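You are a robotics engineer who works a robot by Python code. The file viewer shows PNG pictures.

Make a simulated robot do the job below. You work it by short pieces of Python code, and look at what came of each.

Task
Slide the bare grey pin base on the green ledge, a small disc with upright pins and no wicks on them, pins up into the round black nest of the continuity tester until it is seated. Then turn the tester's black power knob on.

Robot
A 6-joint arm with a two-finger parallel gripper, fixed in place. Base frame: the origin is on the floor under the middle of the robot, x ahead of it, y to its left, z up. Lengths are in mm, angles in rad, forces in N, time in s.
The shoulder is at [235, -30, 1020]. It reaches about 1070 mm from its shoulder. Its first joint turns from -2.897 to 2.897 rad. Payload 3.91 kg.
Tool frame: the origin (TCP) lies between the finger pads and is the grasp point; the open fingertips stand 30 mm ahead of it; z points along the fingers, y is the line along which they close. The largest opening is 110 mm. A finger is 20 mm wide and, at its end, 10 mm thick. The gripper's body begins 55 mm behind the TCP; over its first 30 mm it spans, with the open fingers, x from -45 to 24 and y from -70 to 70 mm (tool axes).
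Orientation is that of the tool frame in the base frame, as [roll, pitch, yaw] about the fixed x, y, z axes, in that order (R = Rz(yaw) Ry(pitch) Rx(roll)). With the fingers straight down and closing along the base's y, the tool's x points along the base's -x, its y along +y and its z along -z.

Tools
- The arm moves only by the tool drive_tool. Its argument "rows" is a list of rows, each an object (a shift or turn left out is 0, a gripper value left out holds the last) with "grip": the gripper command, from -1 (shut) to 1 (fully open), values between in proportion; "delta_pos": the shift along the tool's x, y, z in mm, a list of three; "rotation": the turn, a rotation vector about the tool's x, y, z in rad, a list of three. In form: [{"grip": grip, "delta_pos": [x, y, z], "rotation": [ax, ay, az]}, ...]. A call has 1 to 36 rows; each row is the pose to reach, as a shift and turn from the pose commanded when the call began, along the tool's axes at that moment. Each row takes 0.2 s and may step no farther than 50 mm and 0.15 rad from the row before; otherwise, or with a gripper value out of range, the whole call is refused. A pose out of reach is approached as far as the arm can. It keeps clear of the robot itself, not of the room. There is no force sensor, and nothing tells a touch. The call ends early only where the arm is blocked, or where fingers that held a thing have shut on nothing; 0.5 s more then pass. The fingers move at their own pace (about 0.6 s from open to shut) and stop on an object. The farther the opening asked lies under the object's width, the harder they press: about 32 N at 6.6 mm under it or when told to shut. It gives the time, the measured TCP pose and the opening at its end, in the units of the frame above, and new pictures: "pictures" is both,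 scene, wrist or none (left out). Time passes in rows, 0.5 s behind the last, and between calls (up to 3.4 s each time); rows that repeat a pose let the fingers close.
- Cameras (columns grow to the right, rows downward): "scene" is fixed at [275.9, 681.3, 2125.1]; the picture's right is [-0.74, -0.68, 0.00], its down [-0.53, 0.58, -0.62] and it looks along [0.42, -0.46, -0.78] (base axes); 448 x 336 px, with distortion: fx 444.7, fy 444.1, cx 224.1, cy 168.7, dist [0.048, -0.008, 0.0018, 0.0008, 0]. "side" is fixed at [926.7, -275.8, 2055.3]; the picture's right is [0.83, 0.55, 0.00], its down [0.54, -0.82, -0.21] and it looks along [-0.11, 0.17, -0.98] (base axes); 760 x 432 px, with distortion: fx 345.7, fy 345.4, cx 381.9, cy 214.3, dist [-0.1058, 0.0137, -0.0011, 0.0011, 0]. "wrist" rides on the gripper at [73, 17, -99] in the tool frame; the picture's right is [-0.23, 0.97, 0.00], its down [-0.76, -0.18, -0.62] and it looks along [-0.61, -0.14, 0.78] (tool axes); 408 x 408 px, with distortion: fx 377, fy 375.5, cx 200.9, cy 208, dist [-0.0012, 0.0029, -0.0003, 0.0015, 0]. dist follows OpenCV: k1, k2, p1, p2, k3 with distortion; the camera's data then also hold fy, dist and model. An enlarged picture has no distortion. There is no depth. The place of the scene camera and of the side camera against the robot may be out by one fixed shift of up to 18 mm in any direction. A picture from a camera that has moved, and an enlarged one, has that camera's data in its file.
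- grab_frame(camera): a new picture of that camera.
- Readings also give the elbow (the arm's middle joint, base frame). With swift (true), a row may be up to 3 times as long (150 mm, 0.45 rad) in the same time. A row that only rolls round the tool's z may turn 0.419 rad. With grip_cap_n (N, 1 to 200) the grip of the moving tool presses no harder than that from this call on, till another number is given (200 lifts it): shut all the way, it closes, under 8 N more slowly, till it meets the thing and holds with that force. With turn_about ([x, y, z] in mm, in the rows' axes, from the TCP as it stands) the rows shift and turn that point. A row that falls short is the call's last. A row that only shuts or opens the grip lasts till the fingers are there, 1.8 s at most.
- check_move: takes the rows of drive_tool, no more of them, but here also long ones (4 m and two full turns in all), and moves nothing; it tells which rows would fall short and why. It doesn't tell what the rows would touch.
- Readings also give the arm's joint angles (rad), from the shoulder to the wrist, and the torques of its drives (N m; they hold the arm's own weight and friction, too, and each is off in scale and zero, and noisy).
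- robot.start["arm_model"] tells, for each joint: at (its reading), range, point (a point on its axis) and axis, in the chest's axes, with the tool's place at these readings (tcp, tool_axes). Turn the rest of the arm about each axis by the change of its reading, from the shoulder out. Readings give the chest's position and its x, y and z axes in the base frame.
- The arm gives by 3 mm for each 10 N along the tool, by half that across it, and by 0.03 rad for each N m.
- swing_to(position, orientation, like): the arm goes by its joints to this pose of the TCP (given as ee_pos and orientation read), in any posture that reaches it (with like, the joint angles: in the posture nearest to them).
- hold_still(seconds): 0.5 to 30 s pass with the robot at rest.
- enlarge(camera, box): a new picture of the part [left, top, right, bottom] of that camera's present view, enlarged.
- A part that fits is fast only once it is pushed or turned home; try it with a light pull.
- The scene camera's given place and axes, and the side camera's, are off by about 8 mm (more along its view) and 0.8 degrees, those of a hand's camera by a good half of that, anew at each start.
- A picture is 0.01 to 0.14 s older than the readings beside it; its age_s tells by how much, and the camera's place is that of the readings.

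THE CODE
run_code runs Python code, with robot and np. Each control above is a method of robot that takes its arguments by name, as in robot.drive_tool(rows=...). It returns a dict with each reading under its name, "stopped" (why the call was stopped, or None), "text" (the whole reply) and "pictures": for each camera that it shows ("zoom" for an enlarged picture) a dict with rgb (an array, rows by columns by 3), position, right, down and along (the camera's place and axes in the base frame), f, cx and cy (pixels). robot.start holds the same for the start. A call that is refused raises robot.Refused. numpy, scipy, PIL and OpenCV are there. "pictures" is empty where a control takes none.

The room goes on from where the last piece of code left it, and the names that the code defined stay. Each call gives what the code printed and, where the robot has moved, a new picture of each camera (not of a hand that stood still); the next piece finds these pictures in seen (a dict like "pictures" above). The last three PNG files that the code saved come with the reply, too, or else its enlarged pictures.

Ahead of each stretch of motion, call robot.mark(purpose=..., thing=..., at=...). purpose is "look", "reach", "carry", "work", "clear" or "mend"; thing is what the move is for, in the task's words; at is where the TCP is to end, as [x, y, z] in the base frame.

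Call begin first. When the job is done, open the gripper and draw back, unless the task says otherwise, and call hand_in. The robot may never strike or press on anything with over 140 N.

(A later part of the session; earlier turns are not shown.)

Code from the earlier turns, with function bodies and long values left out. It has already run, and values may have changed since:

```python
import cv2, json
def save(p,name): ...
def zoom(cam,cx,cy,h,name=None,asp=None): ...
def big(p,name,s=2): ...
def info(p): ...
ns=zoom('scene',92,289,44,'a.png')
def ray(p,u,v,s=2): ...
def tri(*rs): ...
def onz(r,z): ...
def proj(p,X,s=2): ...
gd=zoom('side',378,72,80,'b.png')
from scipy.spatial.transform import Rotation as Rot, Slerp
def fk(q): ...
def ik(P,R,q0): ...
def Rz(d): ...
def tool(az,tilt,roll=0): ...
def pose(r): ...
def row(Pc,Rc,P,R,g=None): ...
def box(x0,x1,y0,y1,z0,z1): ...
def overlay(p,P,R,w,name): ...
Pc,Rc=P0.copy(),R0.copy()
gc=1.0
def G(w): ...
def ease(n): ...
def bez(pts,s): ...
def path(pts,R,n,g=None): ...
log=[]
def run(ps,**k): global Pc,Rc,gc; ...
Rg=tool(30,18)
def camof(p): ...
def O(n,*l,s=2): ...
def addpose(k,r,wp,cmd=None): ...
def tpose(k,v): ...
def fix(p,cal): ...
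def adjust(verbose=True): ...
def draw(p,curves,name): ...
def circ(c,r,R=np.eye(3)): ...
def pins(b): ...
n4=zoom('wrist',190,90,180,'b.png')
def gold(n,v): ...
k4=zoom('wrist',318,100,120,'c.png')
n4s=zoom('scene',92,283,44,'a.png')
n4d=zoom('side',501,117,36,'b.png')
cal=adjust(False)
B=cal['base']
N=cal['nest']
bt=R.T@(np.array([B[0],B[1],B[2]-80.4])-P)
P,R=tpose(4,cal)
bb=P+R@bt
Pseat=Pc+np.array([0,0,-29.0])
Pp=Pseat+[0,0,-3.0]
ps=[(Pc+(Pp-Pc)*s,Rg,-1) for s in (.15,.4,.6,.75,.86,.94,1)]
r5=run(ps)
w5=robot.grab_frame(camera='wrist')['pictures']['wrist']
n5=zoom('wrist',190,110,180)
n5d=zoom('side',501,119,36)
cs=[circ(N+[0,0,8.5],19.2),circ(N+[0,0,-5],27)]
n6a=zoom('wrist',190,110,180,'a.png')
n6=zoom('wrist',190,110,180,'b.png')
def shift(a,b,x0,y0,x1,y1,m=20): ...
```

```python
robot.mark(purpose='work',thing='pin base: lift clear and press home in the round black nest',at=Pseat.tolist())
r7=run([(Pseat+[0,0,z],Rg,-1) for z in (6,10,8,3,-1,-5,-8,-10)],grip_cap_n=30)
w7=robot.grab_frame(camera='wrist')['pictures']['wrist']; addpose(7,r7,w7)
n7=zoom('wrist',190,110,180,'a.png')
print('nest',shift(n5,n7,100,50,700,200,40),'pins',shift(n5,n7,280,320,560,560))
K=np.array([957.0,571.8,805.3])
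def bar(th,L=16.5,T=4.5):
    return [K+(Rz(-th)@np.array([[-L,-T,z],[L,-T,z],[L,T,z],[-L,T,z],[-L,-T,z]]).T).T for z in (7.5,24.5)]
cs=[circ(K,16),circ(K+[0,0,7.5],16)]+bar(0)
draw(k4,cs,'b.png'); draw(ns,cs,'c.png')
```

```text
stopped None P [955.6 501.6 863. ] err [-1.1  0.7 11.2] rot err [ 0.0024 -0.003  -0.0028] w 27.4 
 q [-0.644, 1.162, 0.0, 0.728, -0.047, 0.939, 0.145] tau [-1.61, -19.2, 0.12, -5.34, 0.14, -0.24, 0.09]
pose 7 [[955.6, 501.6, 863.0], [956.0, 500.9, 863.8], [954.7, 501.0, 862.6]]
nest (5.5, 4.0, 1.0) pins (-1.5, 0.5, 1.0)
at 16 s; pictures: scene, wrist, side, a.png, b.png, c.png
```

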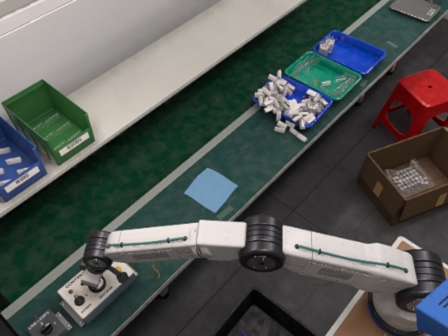

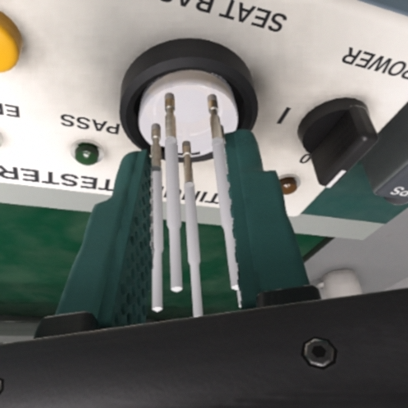

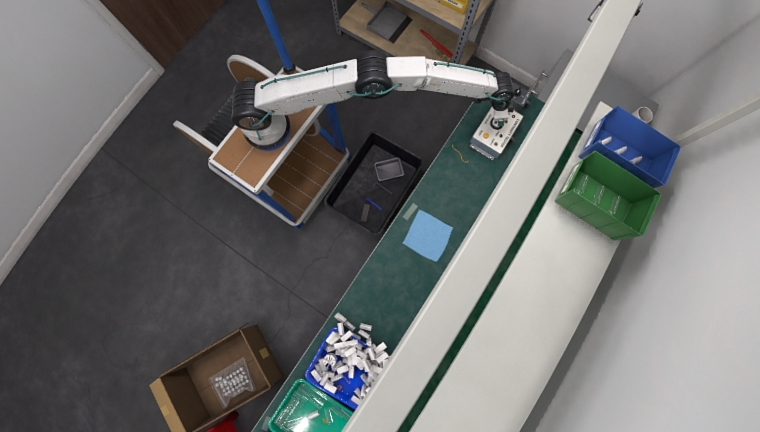

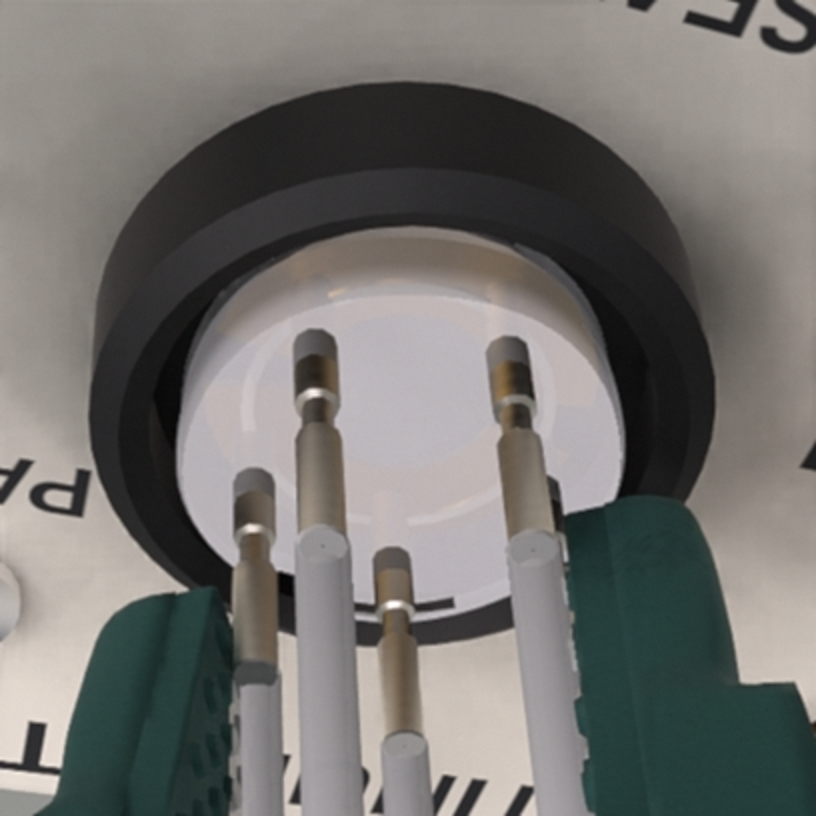

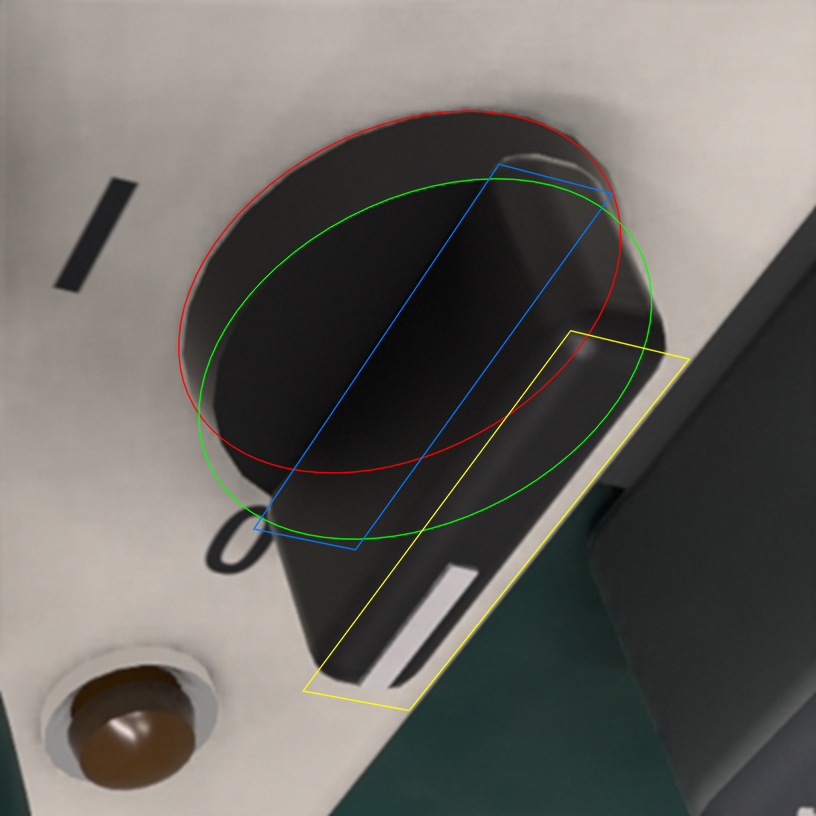

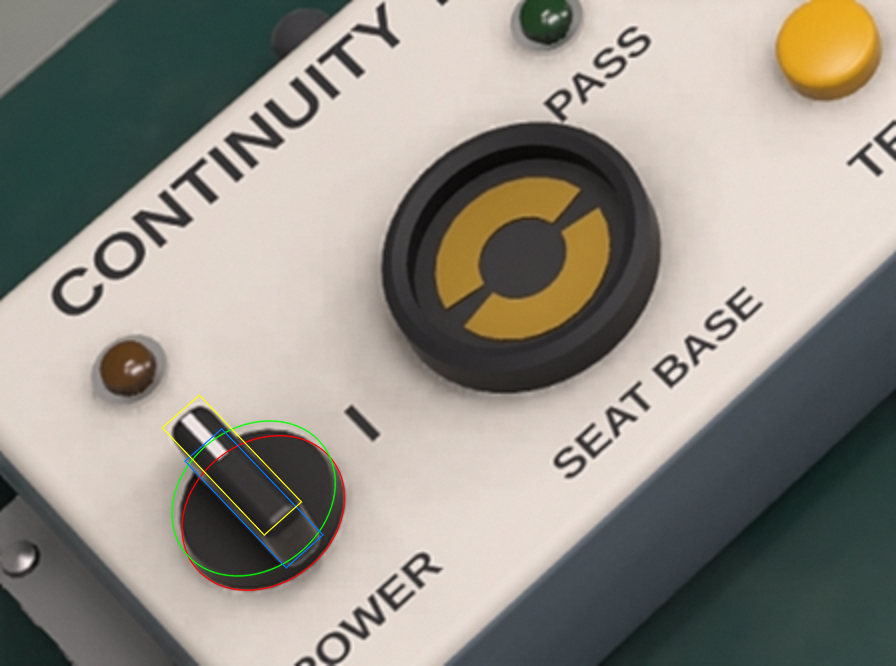

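```python
S=np.array([235.3,-30.4,1021.3])
pinpts=np.array([[N[0]+13.4*np.cos(a),N[1]+13.4*np.sin(a),z] for a in np.radians(B[5]+72*np.arange(5)) for z in np.linspace(N[2]+8,N[2]+80.5,25)])
def boxes(w):
    return {'body':(-24,24,-59,59,-105,-55),'side':(-46,-24,-22,22,-115,-62),'cam':(55,100,-5,40,-130,-80),
            'f+':(-10,10,w/2,w/2+10,10,30),'f-':(-10,10,-w/2-10,-w/2,10,30),'F+':(-12,12,w/2,w/2+16,-55,12),'F-':(-12,12,-w/2-16,-w/2,-55,12)}
def clear(P,R,w,pts=None,rad=2):
    X=((pinpts if pts is None else pts)-P)@R; out={}
    for k,b in boxes(w).items():
        lo=np.array(b[0::2]);hi=np.array(b[1::2]); d=np.maximum(lo-X,X-hi)
        out[k]=(np.linalg.norm(np.maximum(d,0),axis=1)+np.minimum(d.max(1),0)).min()-rad
    k=min(out,key=out.get); return k,round(out[k],1)
def kpose(th,az,t,zp=823.):
    z=tool(az,t)[:,2]; d=Rz(-th)@np.array([1.,0,0]); y=np.cross(d,z); y/=np.linalg.norm(y)
    R=np.stack([np.cross(y,z),y,z],1); return np.array([K[0],K[1],zp])-27*z,R
def report(f):
    q=r7['joint angles']
    for th in (0,10,20,30,45,60,75,90,96):
        az,t=f(th); P,R=kpose(th,az,t); q,e=ik(P,R,q)
        sk=np.degrees(np.arcsin(abs(R[2,1]))); w=9+7*abs(R[2,1])
        low=min((P+R@np.array([x,y,30]))[2] for x in(-10,10) for y in (-w/2-10,w/2+10))
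        print(th,'az,t',round(az),round(t,1),'reach',np.linalg.norm(P-205*R[:,2]-S).round(0),'skew',sk.round(0),clear(P,R,w),'low',low.round(1),q.round(2),round(e,1))
report(lambda th:(12+28*th/90,28-4*th/90)); print()
report(lambda th:(15+20*th/90,27-2*th/90)); print()
report(lambda th:(20,28))
```

```text
0 az,t 12 28.0 reach 845.0 skew 6.0 ('body', np.float64(9.1)) low 814.2 [-0.76  1.26  0.    0.61 -0.32  0.87  0.94] 0.0
10 az,t 15 27.6 reach 844.0 skew 12.0 ('body', np.float64(11.6)) low 813.0 [-0.75  1.25  0.    0.63 -0.29  0.86  1.12] 0.0
20 az,t 18 27.1 reach 843.0 skew 18.0 ('body', np.float64(16.3)) low 812.2 [-0.74  1.24  0.    0.64 -0.25  0.84  1.28] 0.0
30 az,t 21 26.7 reach 842.0 skew 21.0 ('side', np.float64(14.2)) low 811.9 [-0.73  1.24  0.    0.64 -0.22  0.83  1.42] 0.0
45 az,t 26 26.0 reach 842.0 skew 25.0 ('side', np.float64(10.0)) low 812.3 [-0.72  1.23  0.    0.65 -0.16  0.83  1.62] 0.0
60 az,t 31 25.3 reach 842.0 skew 25.0 ('side', np.float64(8.4)) low 813.4 [-0.71  1.24  0.    0.64 -0.1   0.83  1.81] 0.0
75 az,t 35 24.7 reach 844.0 skew 23.0 ('side', np.float64(6.7)) low 812.7 [-0.7   1.24  0.    0.63 -0.05  0.84  2.01] 0.0
90 az,t 40 24.0 reach 846.0 skew 19.0 ('side', np.float64(5.4)) low 812.7 [-0.7   1.25  0.    0.6   0.    0.87  2.22] 0.0
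96 az,t 42 23.7 reach 847.0 skew 16.0 ('side', np.float64(4.9)) low 813.0 [-0.69  1.26  0.    0.59  0.02  0.88  2.31] 0.0

0 az,t 15 27.0 reach 846.0 skew 8.0 ('body', np.float64(7.5)) low 814.0 [-0.75  1.26  0.    0.6  -0.28  0.87  0.91] 0.0
10 az,t 17 26.8 reach 844.0 skew 13.0 ('body', np.float64(10.0)) low 813.0 [-0.74  1.25  0.    0.62 -0.26  0.86  1.09] 0.0
20 az,t 19 26.6 reach 844.0 skew 18.0 ('body', np.float64(15.2)) low 812.3 [-0.74  1.25  0.    0.63 -0.23  0.85  1.26] 0.0
30 az,t 22 26.3 reach 843.0 skew 21.0 ('side', np.float64(14.2)) low 812.0 [-0.73  1.24  0.    0.63 -0.21  0.84  1.42] 0.0
45 az,t 25 26.0 reach 842.0 skew 25.0 ('side', np.float64(10.5)) low 812.3 [-0.73  1.24  0.    0.64 -0.17  0.83  1.63] 0.0
60 az,t 28 25.7 reach 842.0 skew 26.0 ('side', np.float64(9.6)) low 813.2 [-0.72  1.24  0.    0.65 -0.13  0.83  1.84] 0.0
75 az,t 32 25.3 reach 842.0 skew 24.0 ('side', np.float64(8.0)) low 812.6 [-0.71  1.23  0.    0.65 -0.09  0.83  2.04] 0.0
90 az,t 35 25.0 reach 842.0 skew 21.0 ('side', np.float64(6.7)) low 812.4 [-0.71  1.24  0.    0.64 -0.05  0.83  2.26] 0.0
96 az,t 36 24.9 reach 843.0 skew 19.0 ('side', np.float64(6.3)) low 812.5 [-0.7   1.24  0.    0.64 -0.04  0.83  2.35] 0.0

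0 az,t 20 28 reach 838.0 skew 10.0 ('body', np.float64(5.4)) low 813.3 [-0.74  1.22  0.    0.68 -0.25  0.8   0.92] 0.0
10 az,t 20 28 reach 838.0 skew 15.0 ('body', np.float64(10.0)) low 812.5 [-0.74  1.22  0.    0.68 -0.25  0.8   1.11] 0.0
20 az,t 20 28 reach 838.0 skew 19.0 ('body', np.float64(16.4)) low 811.9 [-0.74  1.22  0.    0.68 -0.25  0.8   1.29] 0.0
30 az,t 20 28 reach 838.0 skew 22.0 ('side', np.float64(14.2)) low 811.6 [-0.74  1.22  0.    0.68 -0.25  0.8   1.46] 0.0
45 az,t 20 28 reach 838.0 skew 26.0 ('side', np.float64(13.7)) low 811.6 [-0.74  1.22  0.    0.68 -0.25  0.8   1.71] 0.0
60 az,t 20 28 reach 838.0 skew 28.0 ('side', np.float64(15.0)) low 812.1 [-0.74  1.22  0.    0.68 -0.25  0.8   1.94] 0.0
75 az,t 20 28 reach 838.0 skew 28.0 ('side', np.float64(14.7)) low 812.4 [-0.74  1.22  0.    0.68 -0.25  0.8   2.17] 0.0
90 az,t 20 28 reach 838.0 skew 27.0 ('side', np.float64(13.3)) low 811.7 [-0.74  1.22  0.    0.68 -0.25  0.8   2.41] 0.0
96 az,t 20 28 reach 838.0 skew 26.0 ('side', np.float64(13.1)) low 811.6 [-0.74  1.22  0.    0.68 -0.25  0.8   2.5 ] 0.0
at 16 s; pictures: none, as the robot has not moved
```

```python
def ontool(p,uv,k,ax,val):
    o,d=ray(fix(p,cal),*uv); P,R=tpose(k,cal); o=R.T@(o-P); d=R.T@d; return (o+d*(val-o[ax])/d[ax]).round(1)
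for uv in [(902,553),(902,480),(957,408),(955,478)]: print('side box',ontool(gd,uv,0,0,-45))
for uv in [(759,630),(968,340),(840,522)]: print('body',ontool(gd,uv,0,0,-24))
sched=lambda th:(12+20*th/90,28-3*th/90)
Pk,Rk=kpose(0,*sched(0),zp=825)
knobpts=np.array([K+[x,y,z] for x in np.linspace(-16.5,16.5,12) for y in (-4.5,4.5) for z in (8,16,24.5)])
Pa=Pseat+[0,0,-.5]
def transfer(ss):
    sl=Slerp([0,1],Rot.from_matrix([Rg,Rk])); out=[]
    for s in ss:
        u=float(np.clip((s-.15)/.65,0,1)); u=u*u*(3-2*u); g=float(np.clip((s-.35)/.4,0,1))
        out.append((bez([Pa,Pa+Rz(30)@np.array([-60,0,45]),Pa+Rz(30)@np.array([-60,10,55]),Pk-75*Rk[:,2],Pk-45*Rk[:,2],Pk],s),sl(u).as_matrix(),G(44-18*g)))
    return out
for P,R,g in transfer(np.linspace(0,1,21)):
    w=(g+1)*55; print(P.round(0),round(w),clear(P,R,w),clear(P,R,w,knobpts,0),np.linalg.norm(P-205*R[:,2]-S).round(0))
```

```text
side box [-45.  -13.7 -61. ]
side box [-45.  -15.9 -98.5]
side box [-45.   12.7 -97.2]
side box [-45.   14.5 -62.4]
body [-24.  -57.5 -60.7]
body [-24.   53.7 -64.4]
body [-24.  -14.7 -59.9]
[957. 501. 861.] 44 ('f+', np.float64(7.5)) ('f+', np.float64(30.0)) 834.0
[945. 494. 872.] 44 ('f+', np.float64(7.8)) ('f+', np.float64(39.5)) 821.0
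[935. 490. 881.] 44 ('f+', np.float64(8.9)) ('f+', np.float64(47.8)) 811.0
[927. 488. 888.] 44 ('f+', np.float64(13.4)) ('f+', np.float64(55.1)) 804.0
[921. 488. 894.] 44 ('f-', np.float64(14.0)) ('f+', np.float64(60.4)) 799.0
[917. 490. 899.] 44 ('f-', np.float64(13.6)) ('f+', np.float64(63.5)) 795.0
[913. 494. 902.] 44 ('f-', np.float64(12.8)) ('f+', np.float64(64.6)) 793.0
[911. 499. 905.] 44 ('f-', np.float64(11.6)) ('f+', np.float64(64.2)) 792.0
[910. 505. 906.] 42 ('f-', np.float64(10.7)) ('f+', np.float64(62.8)) 793.0
[910. 513. 907.] 40 ('f-', np.float64(9.7)) ('f+', np.float64(60.7)) 795.0
[911. 521. 906.] 37 ('f-', np.float64(8.8)) ('f+', np.float64(57.9)) 798.0
[912. 529. 905.] 35 ('f-', np.float64(6.8)) ('f+', np.float64(54.2)) 801.0
[914. 537. 902.] 33 ('f-', np.float64(7.4)) ('f+', np.float64(49.8)) 806.0
[917. 544. 899.] 30 ('F-', np.float64(10.7)) ('f+', np.float64(44.5)) 811.0
[919. 551. 894.] 28 ('F-', np.float64(13.7)) ('f+', np.float64(38.6)) 817.0
[923. 556. 889.] 26 ('F-', np.float64(18.0)) ('f+', np.float64(32.3)) 822.0
[927. 561. 883.] 26 ('F-', np.float64(21.1)) ('f+', np.float64(24.8)) 827.0
[931. 564. 875.] 26 ('F-', np.float64(20.8)) ('f+', np.float64(17.2)) 832.0
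[935. 566. 867.] 26 ('F-', np.float64(20.9)) ('f+', np.float64(10.2)) 837.0
[940. 568. 858.] 26 ('F-', np.float64(21.0)) ('f+', np.float64(7.9)) 841.0
[945. 569. 849.] 26 ('body', np.float64(10.9)) ('f+', np.float64(8.0)) 845.0
at 16 s; pictures: none, as the robot has not moved
```

```python
def transfer(ss):
    sl=Slerp([0,1],Rot.from_matrix([Rg,Rk])); out=[]
    for s in ss:
        u=float(np.clip((s-.15)/.65,0,1)); u=u*u*(3-2*u); g=float(np.clip((s-.3)/.4,0,1))
        out.append((bez([Pa,Pa+Rz(30)@np.array([-60,0,45]),Pa+Rz(30)@np.array([-85,12,58]),Pk-85*Rk[:,2]+[-10,0,0],Pk-45*Rk[:,2],Pk],s),sl(u).as_matrix(),G(44-18*g)))
    return out
print(min(clear(P,R,(g+1)*55)[1] for P,R,g in transfer(np.linspace(.15,.95,41))))
ps=transfer(ease(11))
print(robot.check_move(rows=[row(Pc,Rc,*p) for p in ps])['text'])
robot.mark(purpose='clear',thing='bare grey pin base',at=Pa.tolist())
run([(Pseat+[0,0,-4],Rg,-1),(Pa,Rg,-1),(Pa,Rg,G(44))])
n8=zoom('wrist',190,110,180,'a.png')
if log[-1][2]['width']>40:
    robot.mark(purpose='reach',thing="tester's black power knob",at=Pk.tolist())
    r9=run(ps)
    w9=robot.grab_frame(camera='wrist')['pictures']['wrist']; addpose(9,r9,w9,(Pc,Rc))
    k9=zoom('wrist',195,150,200); draw(k9,[circ(K,16),circ(K+[0,0,6.5],15.5)]+bar(0),'b.png')
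    n9d=zoom('side',501,116,44,'c.png')
```

```text
15.3
every row is in reach
stopped None P [956.8 500.6 861.9] err [ 0.1 -0.3  0.6] rot err [ 0.0009 -0.0004 -0.0028] w 44.2 
 q [-0.644, 1.162, 0.0, 0.73, -0.047, 0.937, 0.145] tau [-1.32, -30.3, 0.23, -13.84, 0.12, -0.46, 0.07]
Traceback (most recent call last):
  File "code24", line 16, in <module>
    r9=run(ps)
  File "code7", line 18, in run
    r=robot.drive_tool(rows=[row(Pc,Rc,*p) for p in ps],**k)
Refused: row 5 steps farther than a row can; nothing moved
at 16 s; pictures: scene, wrist, side, a.png
```

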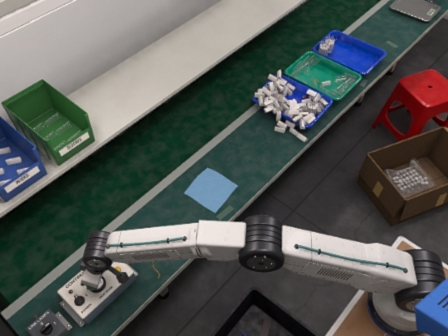

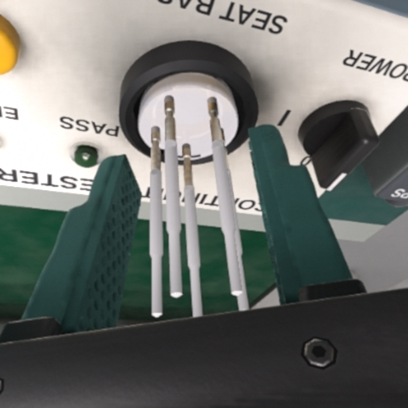

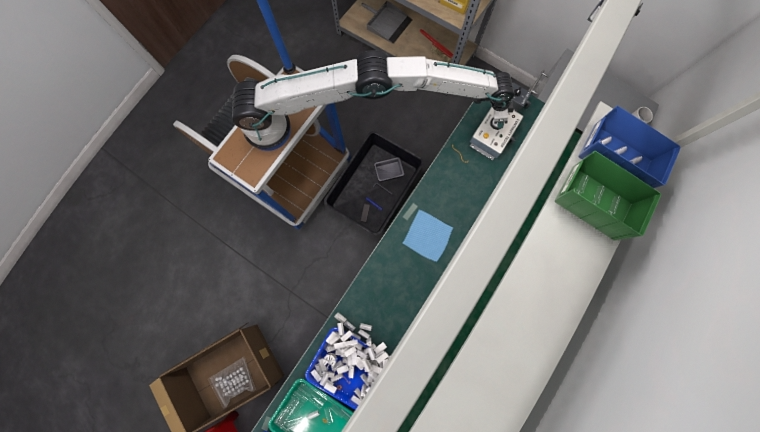

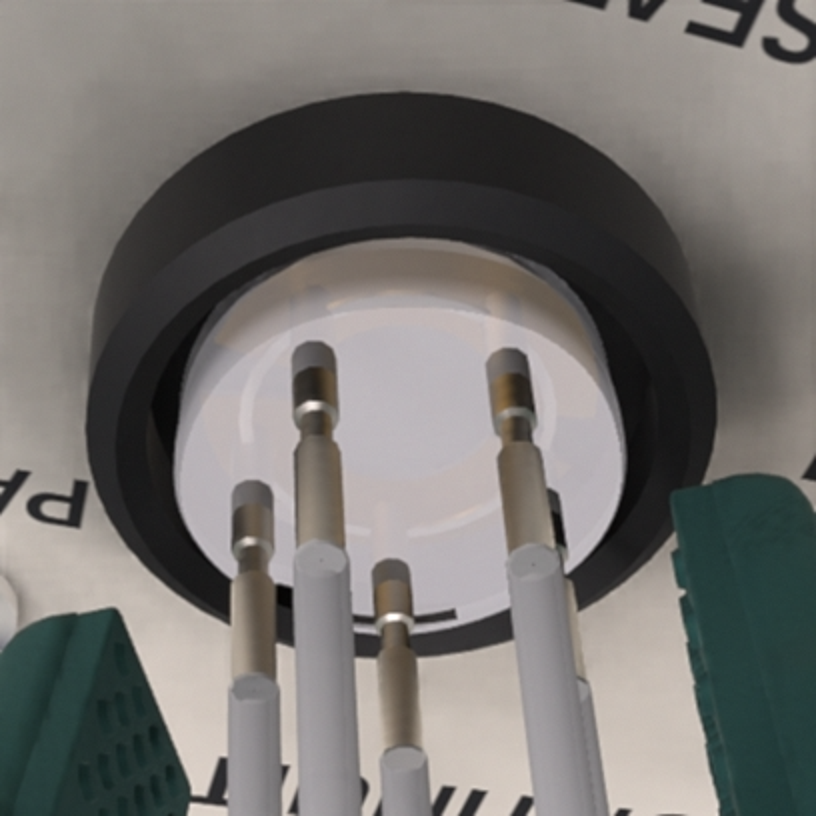

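```python
def steps(ps):
    q=[(Pc,Rc,gc)]+ps
    return max(np.linalg.norm(a[0]-b[0]) for a,b in zip(q[1:],q[:-1])),max(Rot.from_matrix(a[1].T@b[1]).magnitude() for a,b in zip(q[1:],q[:-1]))
ps=transfer([.02,.08,.17,.27,.36,.44,.52,.60,.69,.79,.88,.95,.985,1.])
print(steps(ps)); assert steps(ps)[1]<.15
robot.mark(purpose='reach',thing="tester's black power knob",at=Pk.tolist())
r9=run(ps)
w9=robot.grab_frame(camera='wrist')['pictures']['wrist']; addpose(9,r9,w9,(Pc,Rc))
k9=zoom('wrist',195,150,200); draw(k9,[circ(K,16),circ(K+[0,0,6.5],15.5)]+bar(0),'b.png')
n9d=zoom('side',501,116,44,'c.png')
```

```text
(np.float64(22.69322753748985), 0.10409484849145896)
stopped None P [944.1 569.  848.7] err [-0.5 -0.2 -0.1] rot err [-0.0021 -0.0019  0.0041] w 26.1 
 q [-0.756, 1.25, 0.0, 0.618, -0.328, 0.873, 0.939] tau [-1.89, -31.6, 0.38, -13.16, -0.48, -0.56, 0.07]
pose 9 [[944.1, 569.0, 848.7], [944.3, 568.5, 850.6], [944.1, 569.0, 848.0], [944.6, 569.2, 848.8]]
at 20 s; pictures: scene, wrist, side, b.png, c.png
```

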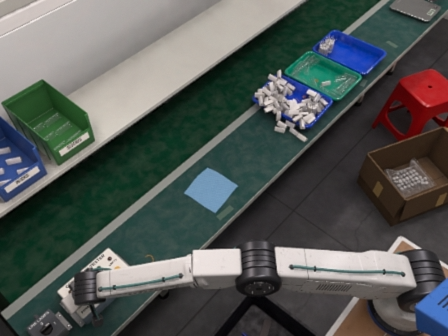

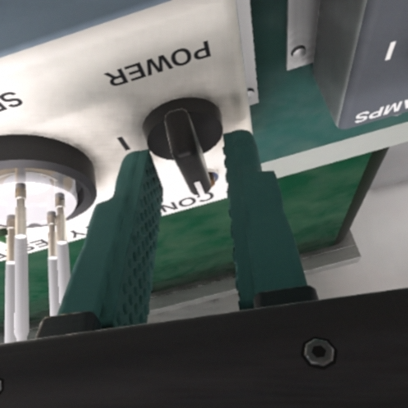

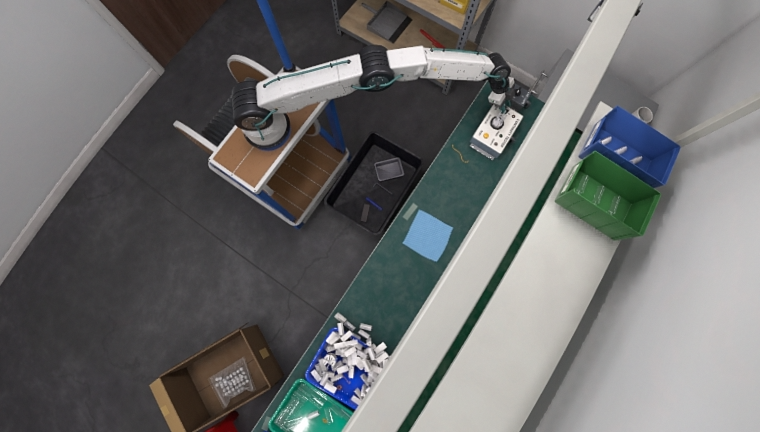

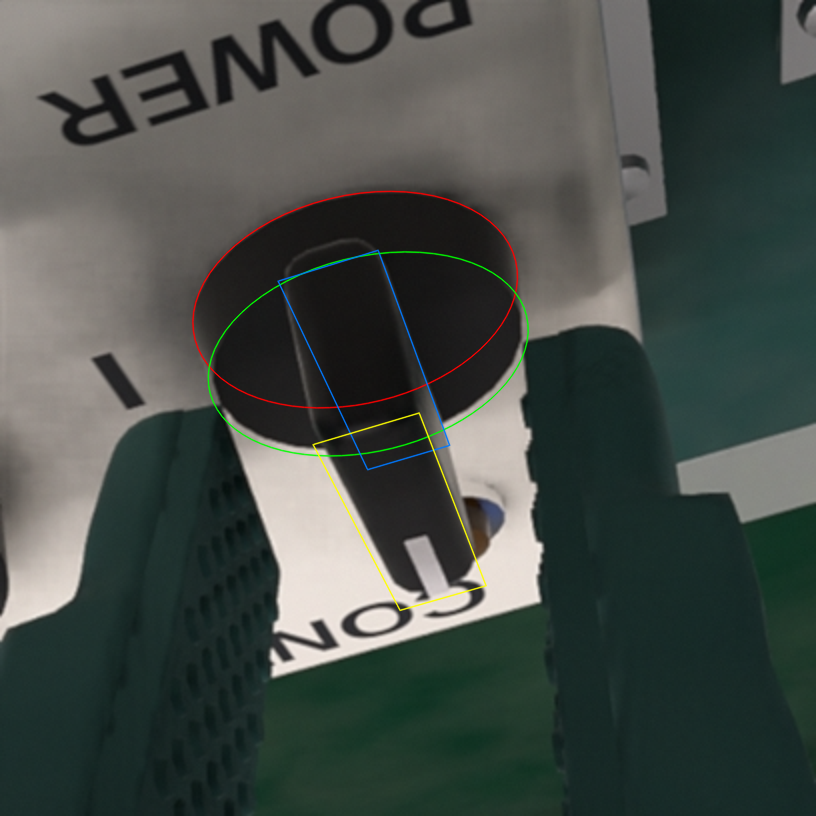

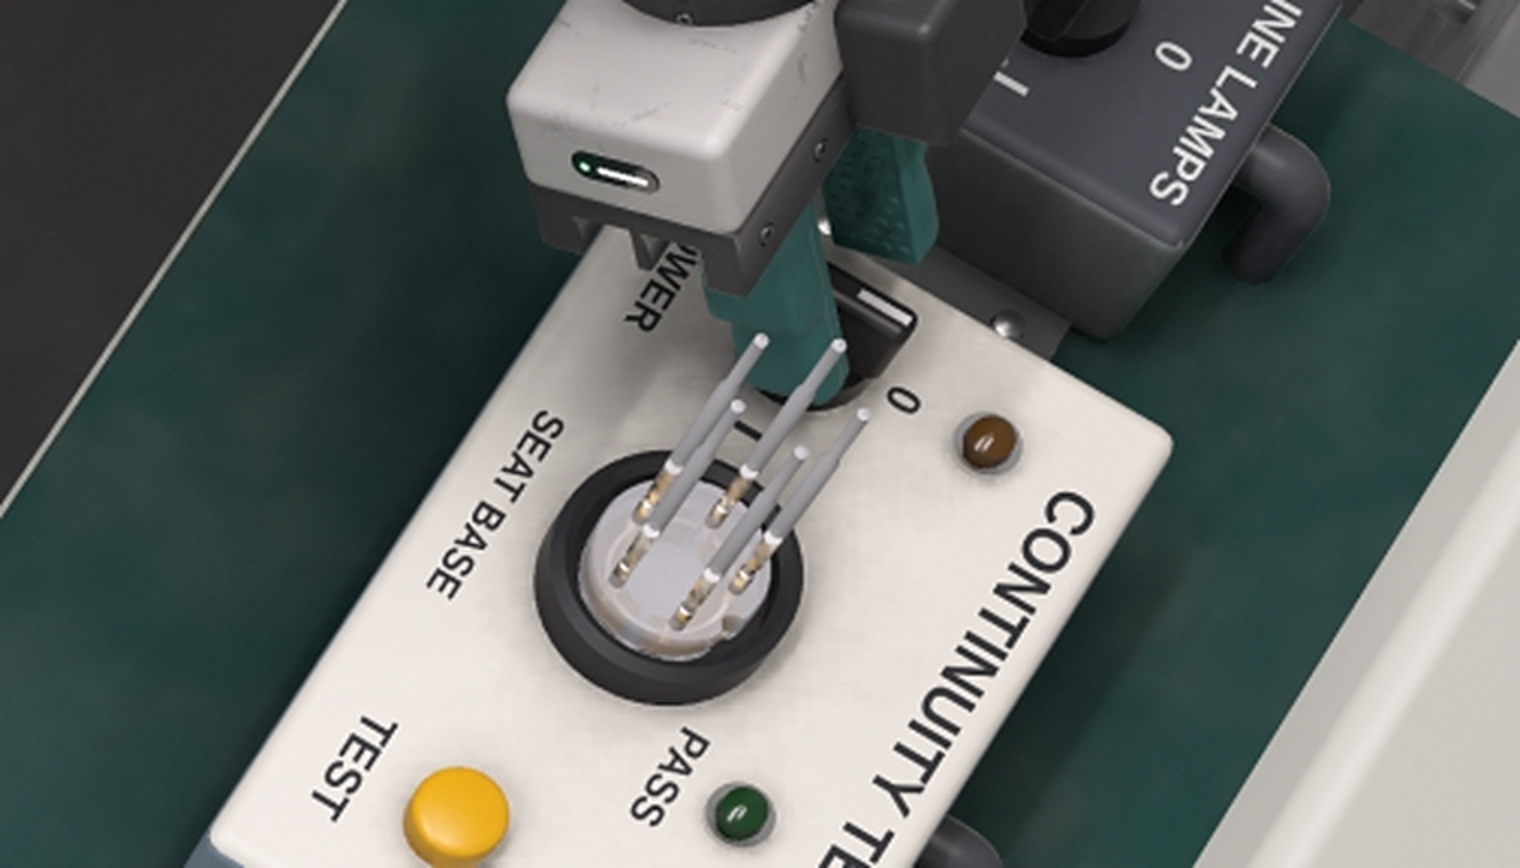

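```python
ths=[2,7,13,19.5,26,33,40,47.5,55,62.5,70,77,84,89,91]
ps=[(*kpose(th,*sched(th),zp=825),-1) for th in ths]
print(steps(ps),[clear(P,R,12) for P,R,g in ps][::2]); assert steps(ps)[1]<.15
t=robot.check_move(rows=[row(Pc,Rc,*p) for p in ps])['text']; print(t); assert 'every row' in t
robot.mark(purpose='work',thing="tester's black power knob",at=ps[-1][0].tolist())
r10=run([(Pc,Rc,-1)]+ps,grip_cap_n=18)
w10=robot.grab_frame(camera='wrist')['pictures']['wrist']; addpose(10,r10,w10)
k10=zoom('wrist',195,150,200); draw(k10,[circ(K,16),circ(K+[0,0,6.5],15.5)]+bar(90),'b.png')
n10d=zoom('side',499,120,56,'c.png')
```

```text
(np.float64(0.3701840054668169), 0.12263769866037613) [('body', np.float64(10.8)), ('body', np.float64(14.3)), ('side', np.float64(19.7)), ('side', np.float64(14.1)), ('side', np.float64(13.3)), ('side', np.float64(11.9)), ('side', np.float64(10.1)), ('side', np.float64(9.4))]
every row is in reach
stopped None P [945.8 564.2 850.3] err [-1.6 -1.5  0.8] rot err [-0.0023  0.002   0.0001] w 12.3 
 q [-0.71, 1.229, 0.0, 0.644, -0.086, 0.843, 2.299] tau [-2.8, -29.43, 0.7, -12.33, 0.33, -1.07, 0.15]
pose 10 [[945.8, 564.2, 850.3], [946.6, 563.6, 851.9], [947.0, 565.1, 851.4]]
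at 24 s; pictures: scene, wrist, side, b.png, c.png
```

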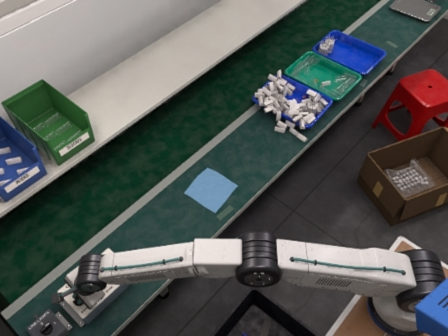

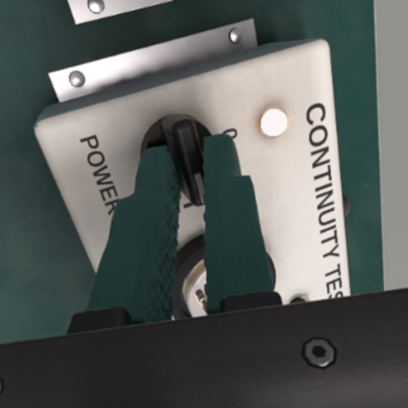

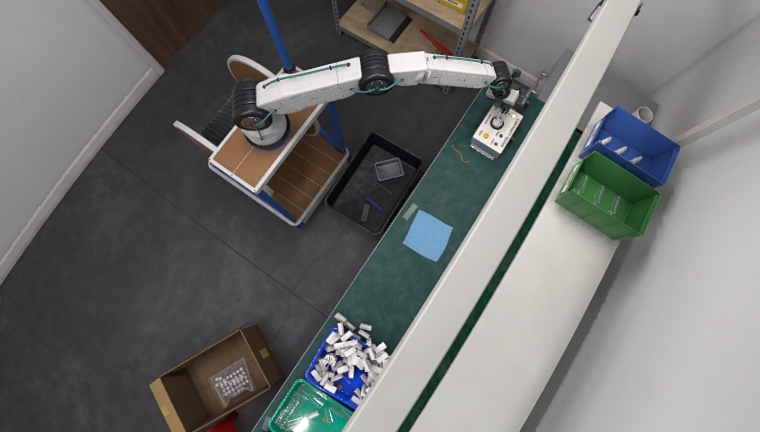

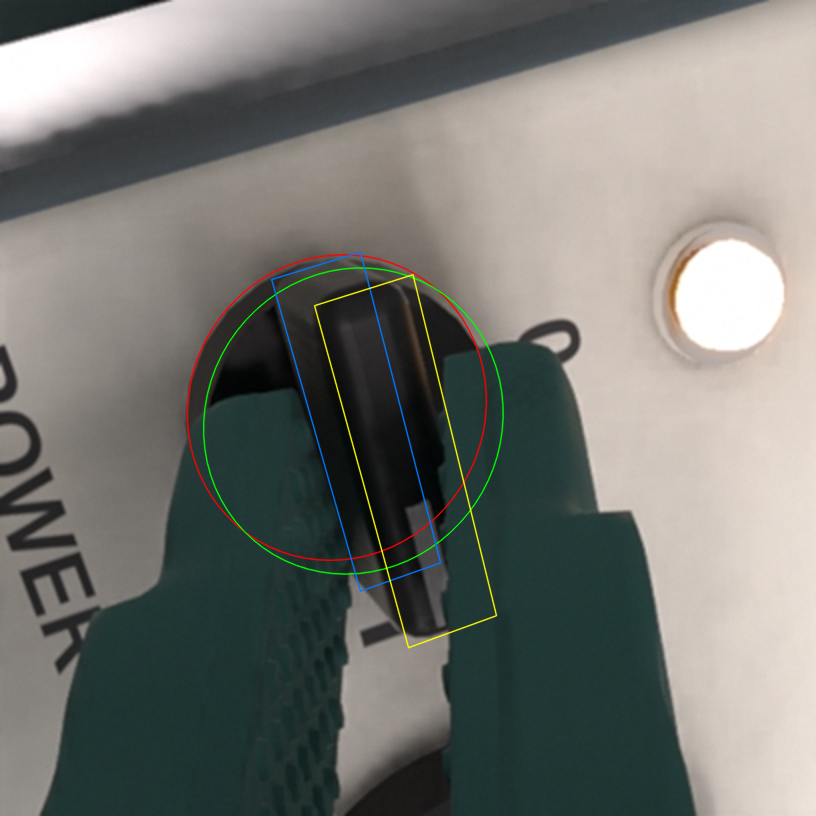

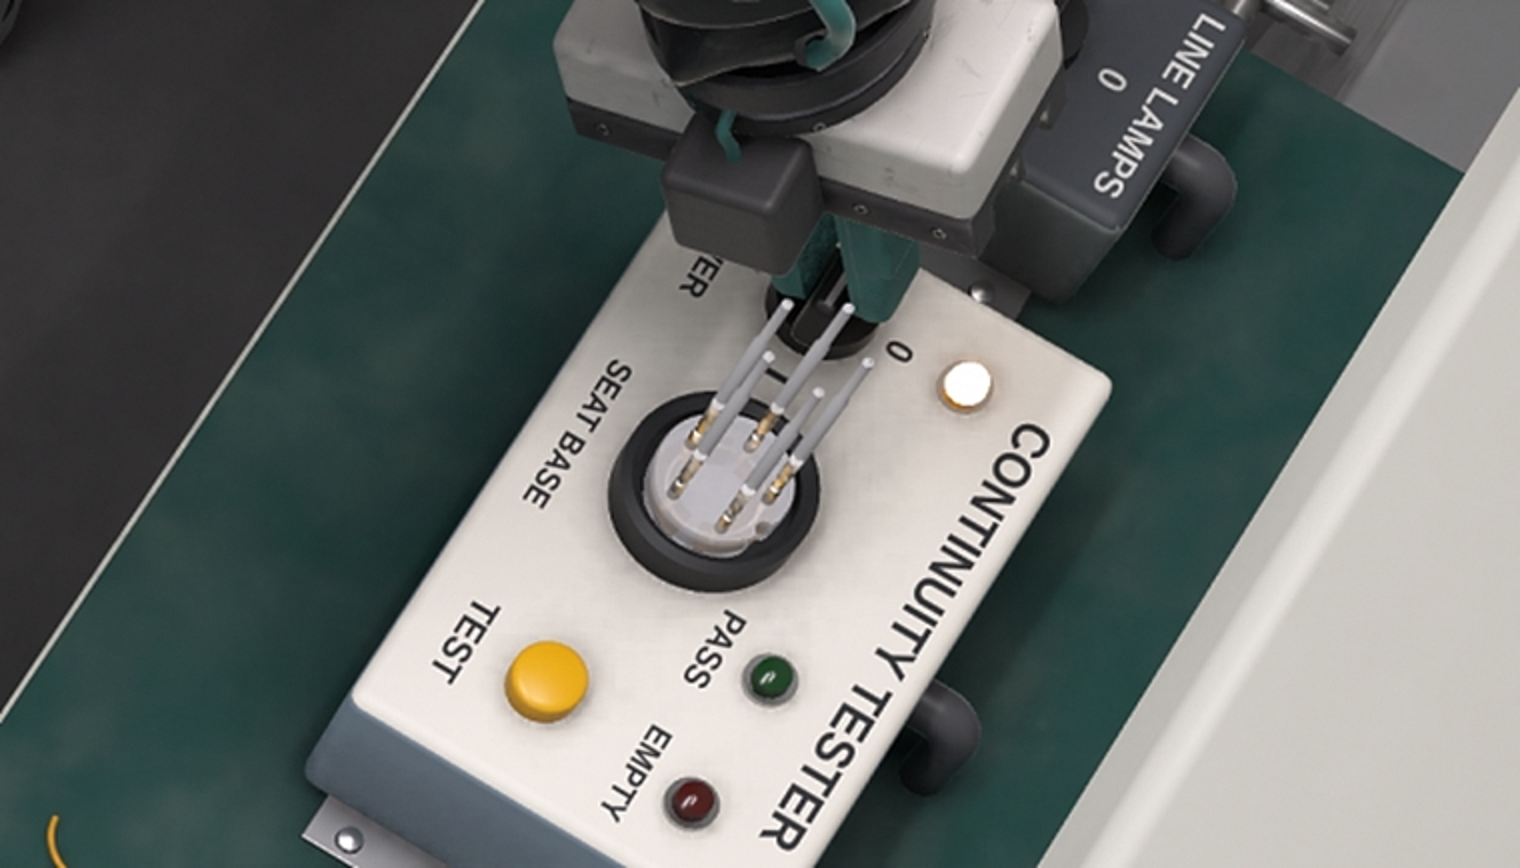

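```python
Pe=Pc+np.array([-130,-10,130.]); ctrl=[Pc,Pc+np.array([-25,-5,70.]),Pe]
ps=[(Pc,Rc,G(21))]+[(bez(ctrl,s),Rc,G(21+89*float(np.clip((s-.15)/.75,0,1)))) for s in ease(9)]
print(steps(ps),[clear(P,R,(g+1)*55) for P,R,g in ps]); assert min(clear(P,R,(g+1)*55)[1] for P,R,g in ps)>8
t=robot.check_move(rows=[row(Pc,Rc,*p) for p in ps])['text']; print(t); assert 'every row' in t
robot.mark(purpose='clear',thing="tester's black power knob",at=Pe.tolist())
r11=run(ps)
e1=zoom('side',503,116,84,'a.png'); e2=zoom('side',500,118,36)
draw(e2,pins([N[0],N[1],N[2]+80.4,N[2]+28,B[4],B[5]])+bar(90)[1:],'b.png')
```

```text
(np.float64(32.946839475724445), 0.0) [('side', np.float64(9.4)), ('side', np.float64(13.9)), ('side', np.float64(27.0)), ('F+', np.float64(31.4)), ('F+', np.float64(36.5)), ('f+', np.float64(46.6)), ('f+', np.float64(66.9)), ('f+', np.float64(86.1)), ('f+', np.float64(101.3)), ('f+', np.float64(107.2))]
every row is in reach
stopped None P [815.8 554.9 979.2] err [-1.6 -0.8 -0.3] rot err [ 0.0021 -0.0045 -0.0004] w 107.3 
 q [-0.815, 0.771, 0.0, 1.211, -0.162, 0.737, 2.459] tau [-1.33, -25.32, 0.26, -13.32, 0.01, -0.46, -0.02]
at 27 s; pictures: scene, wrist, side, a.png, b.png
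```

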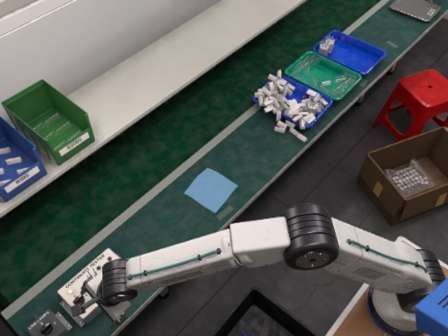

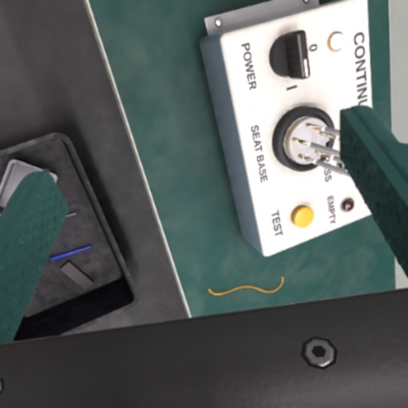

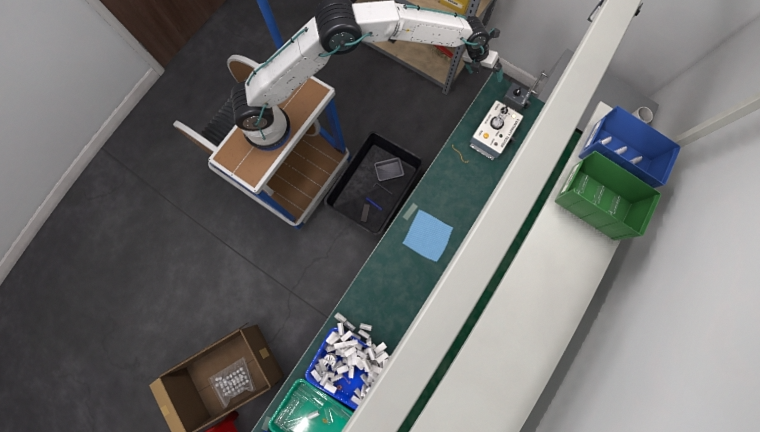

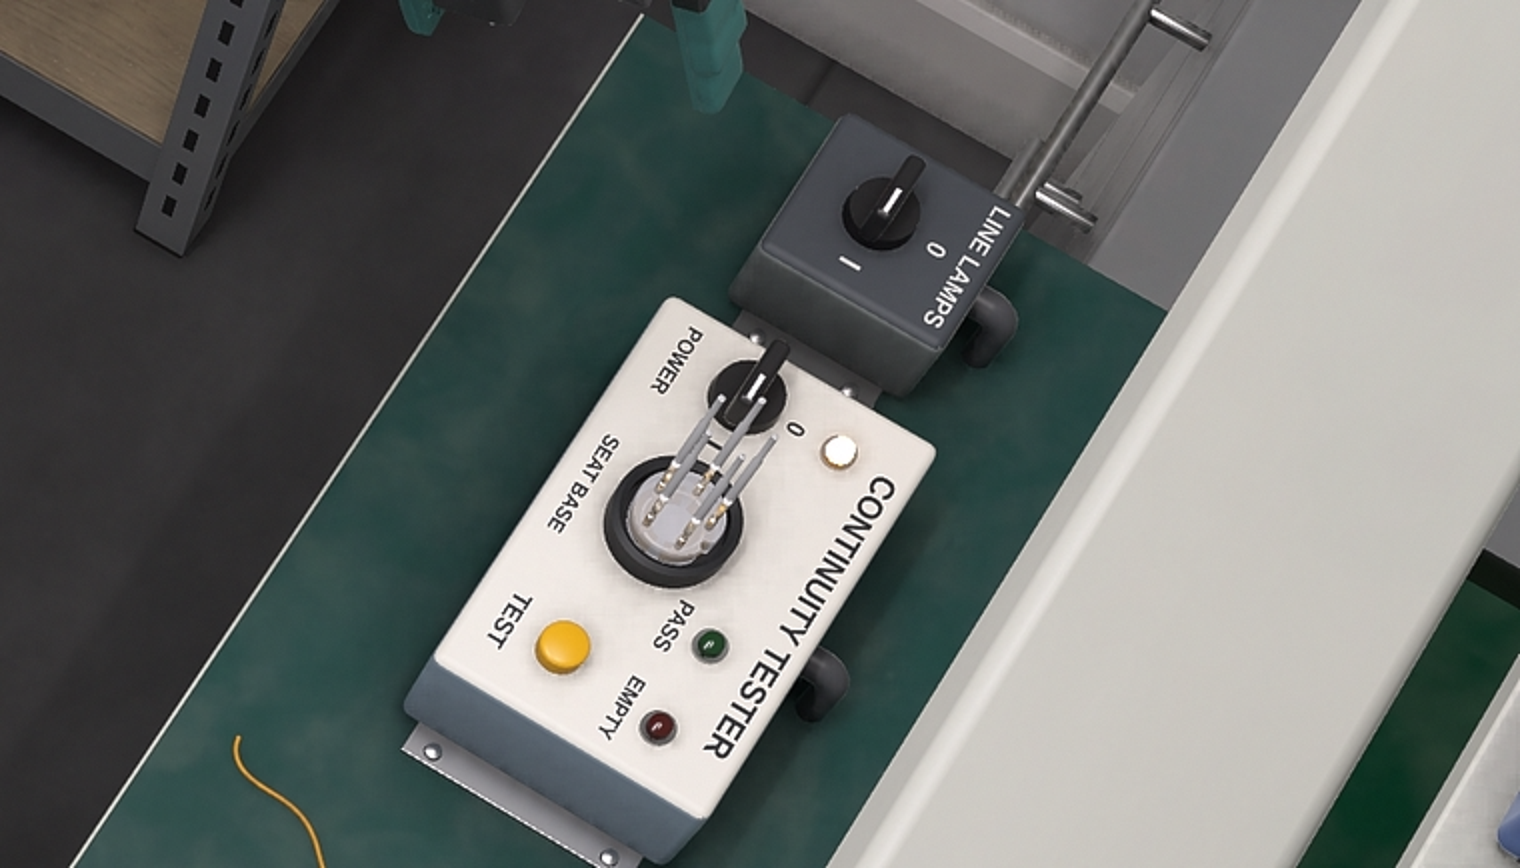

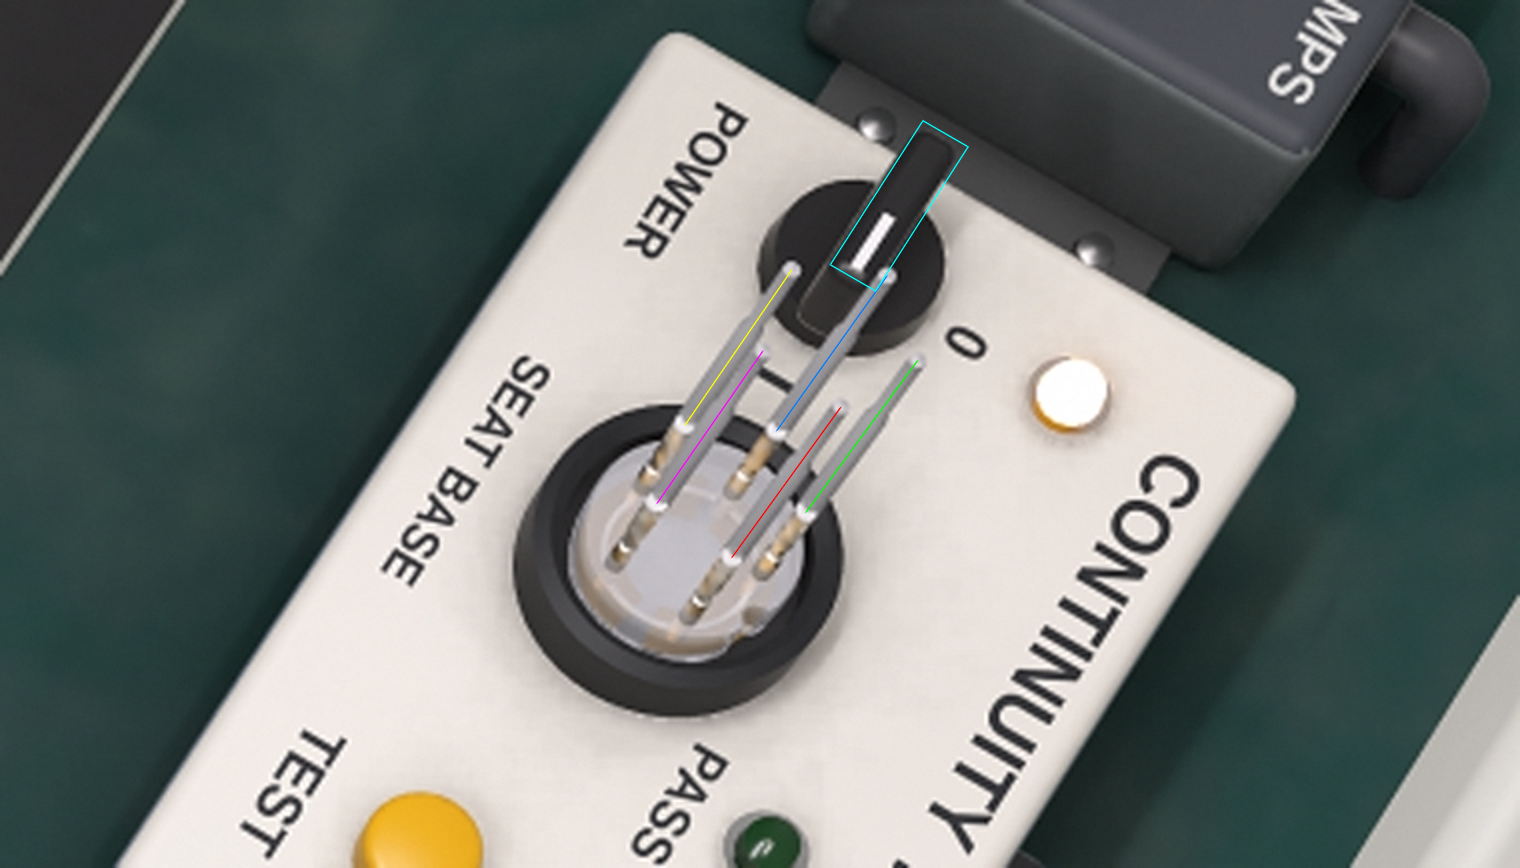

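Request:
hand_in()

```text
Handed in.
```

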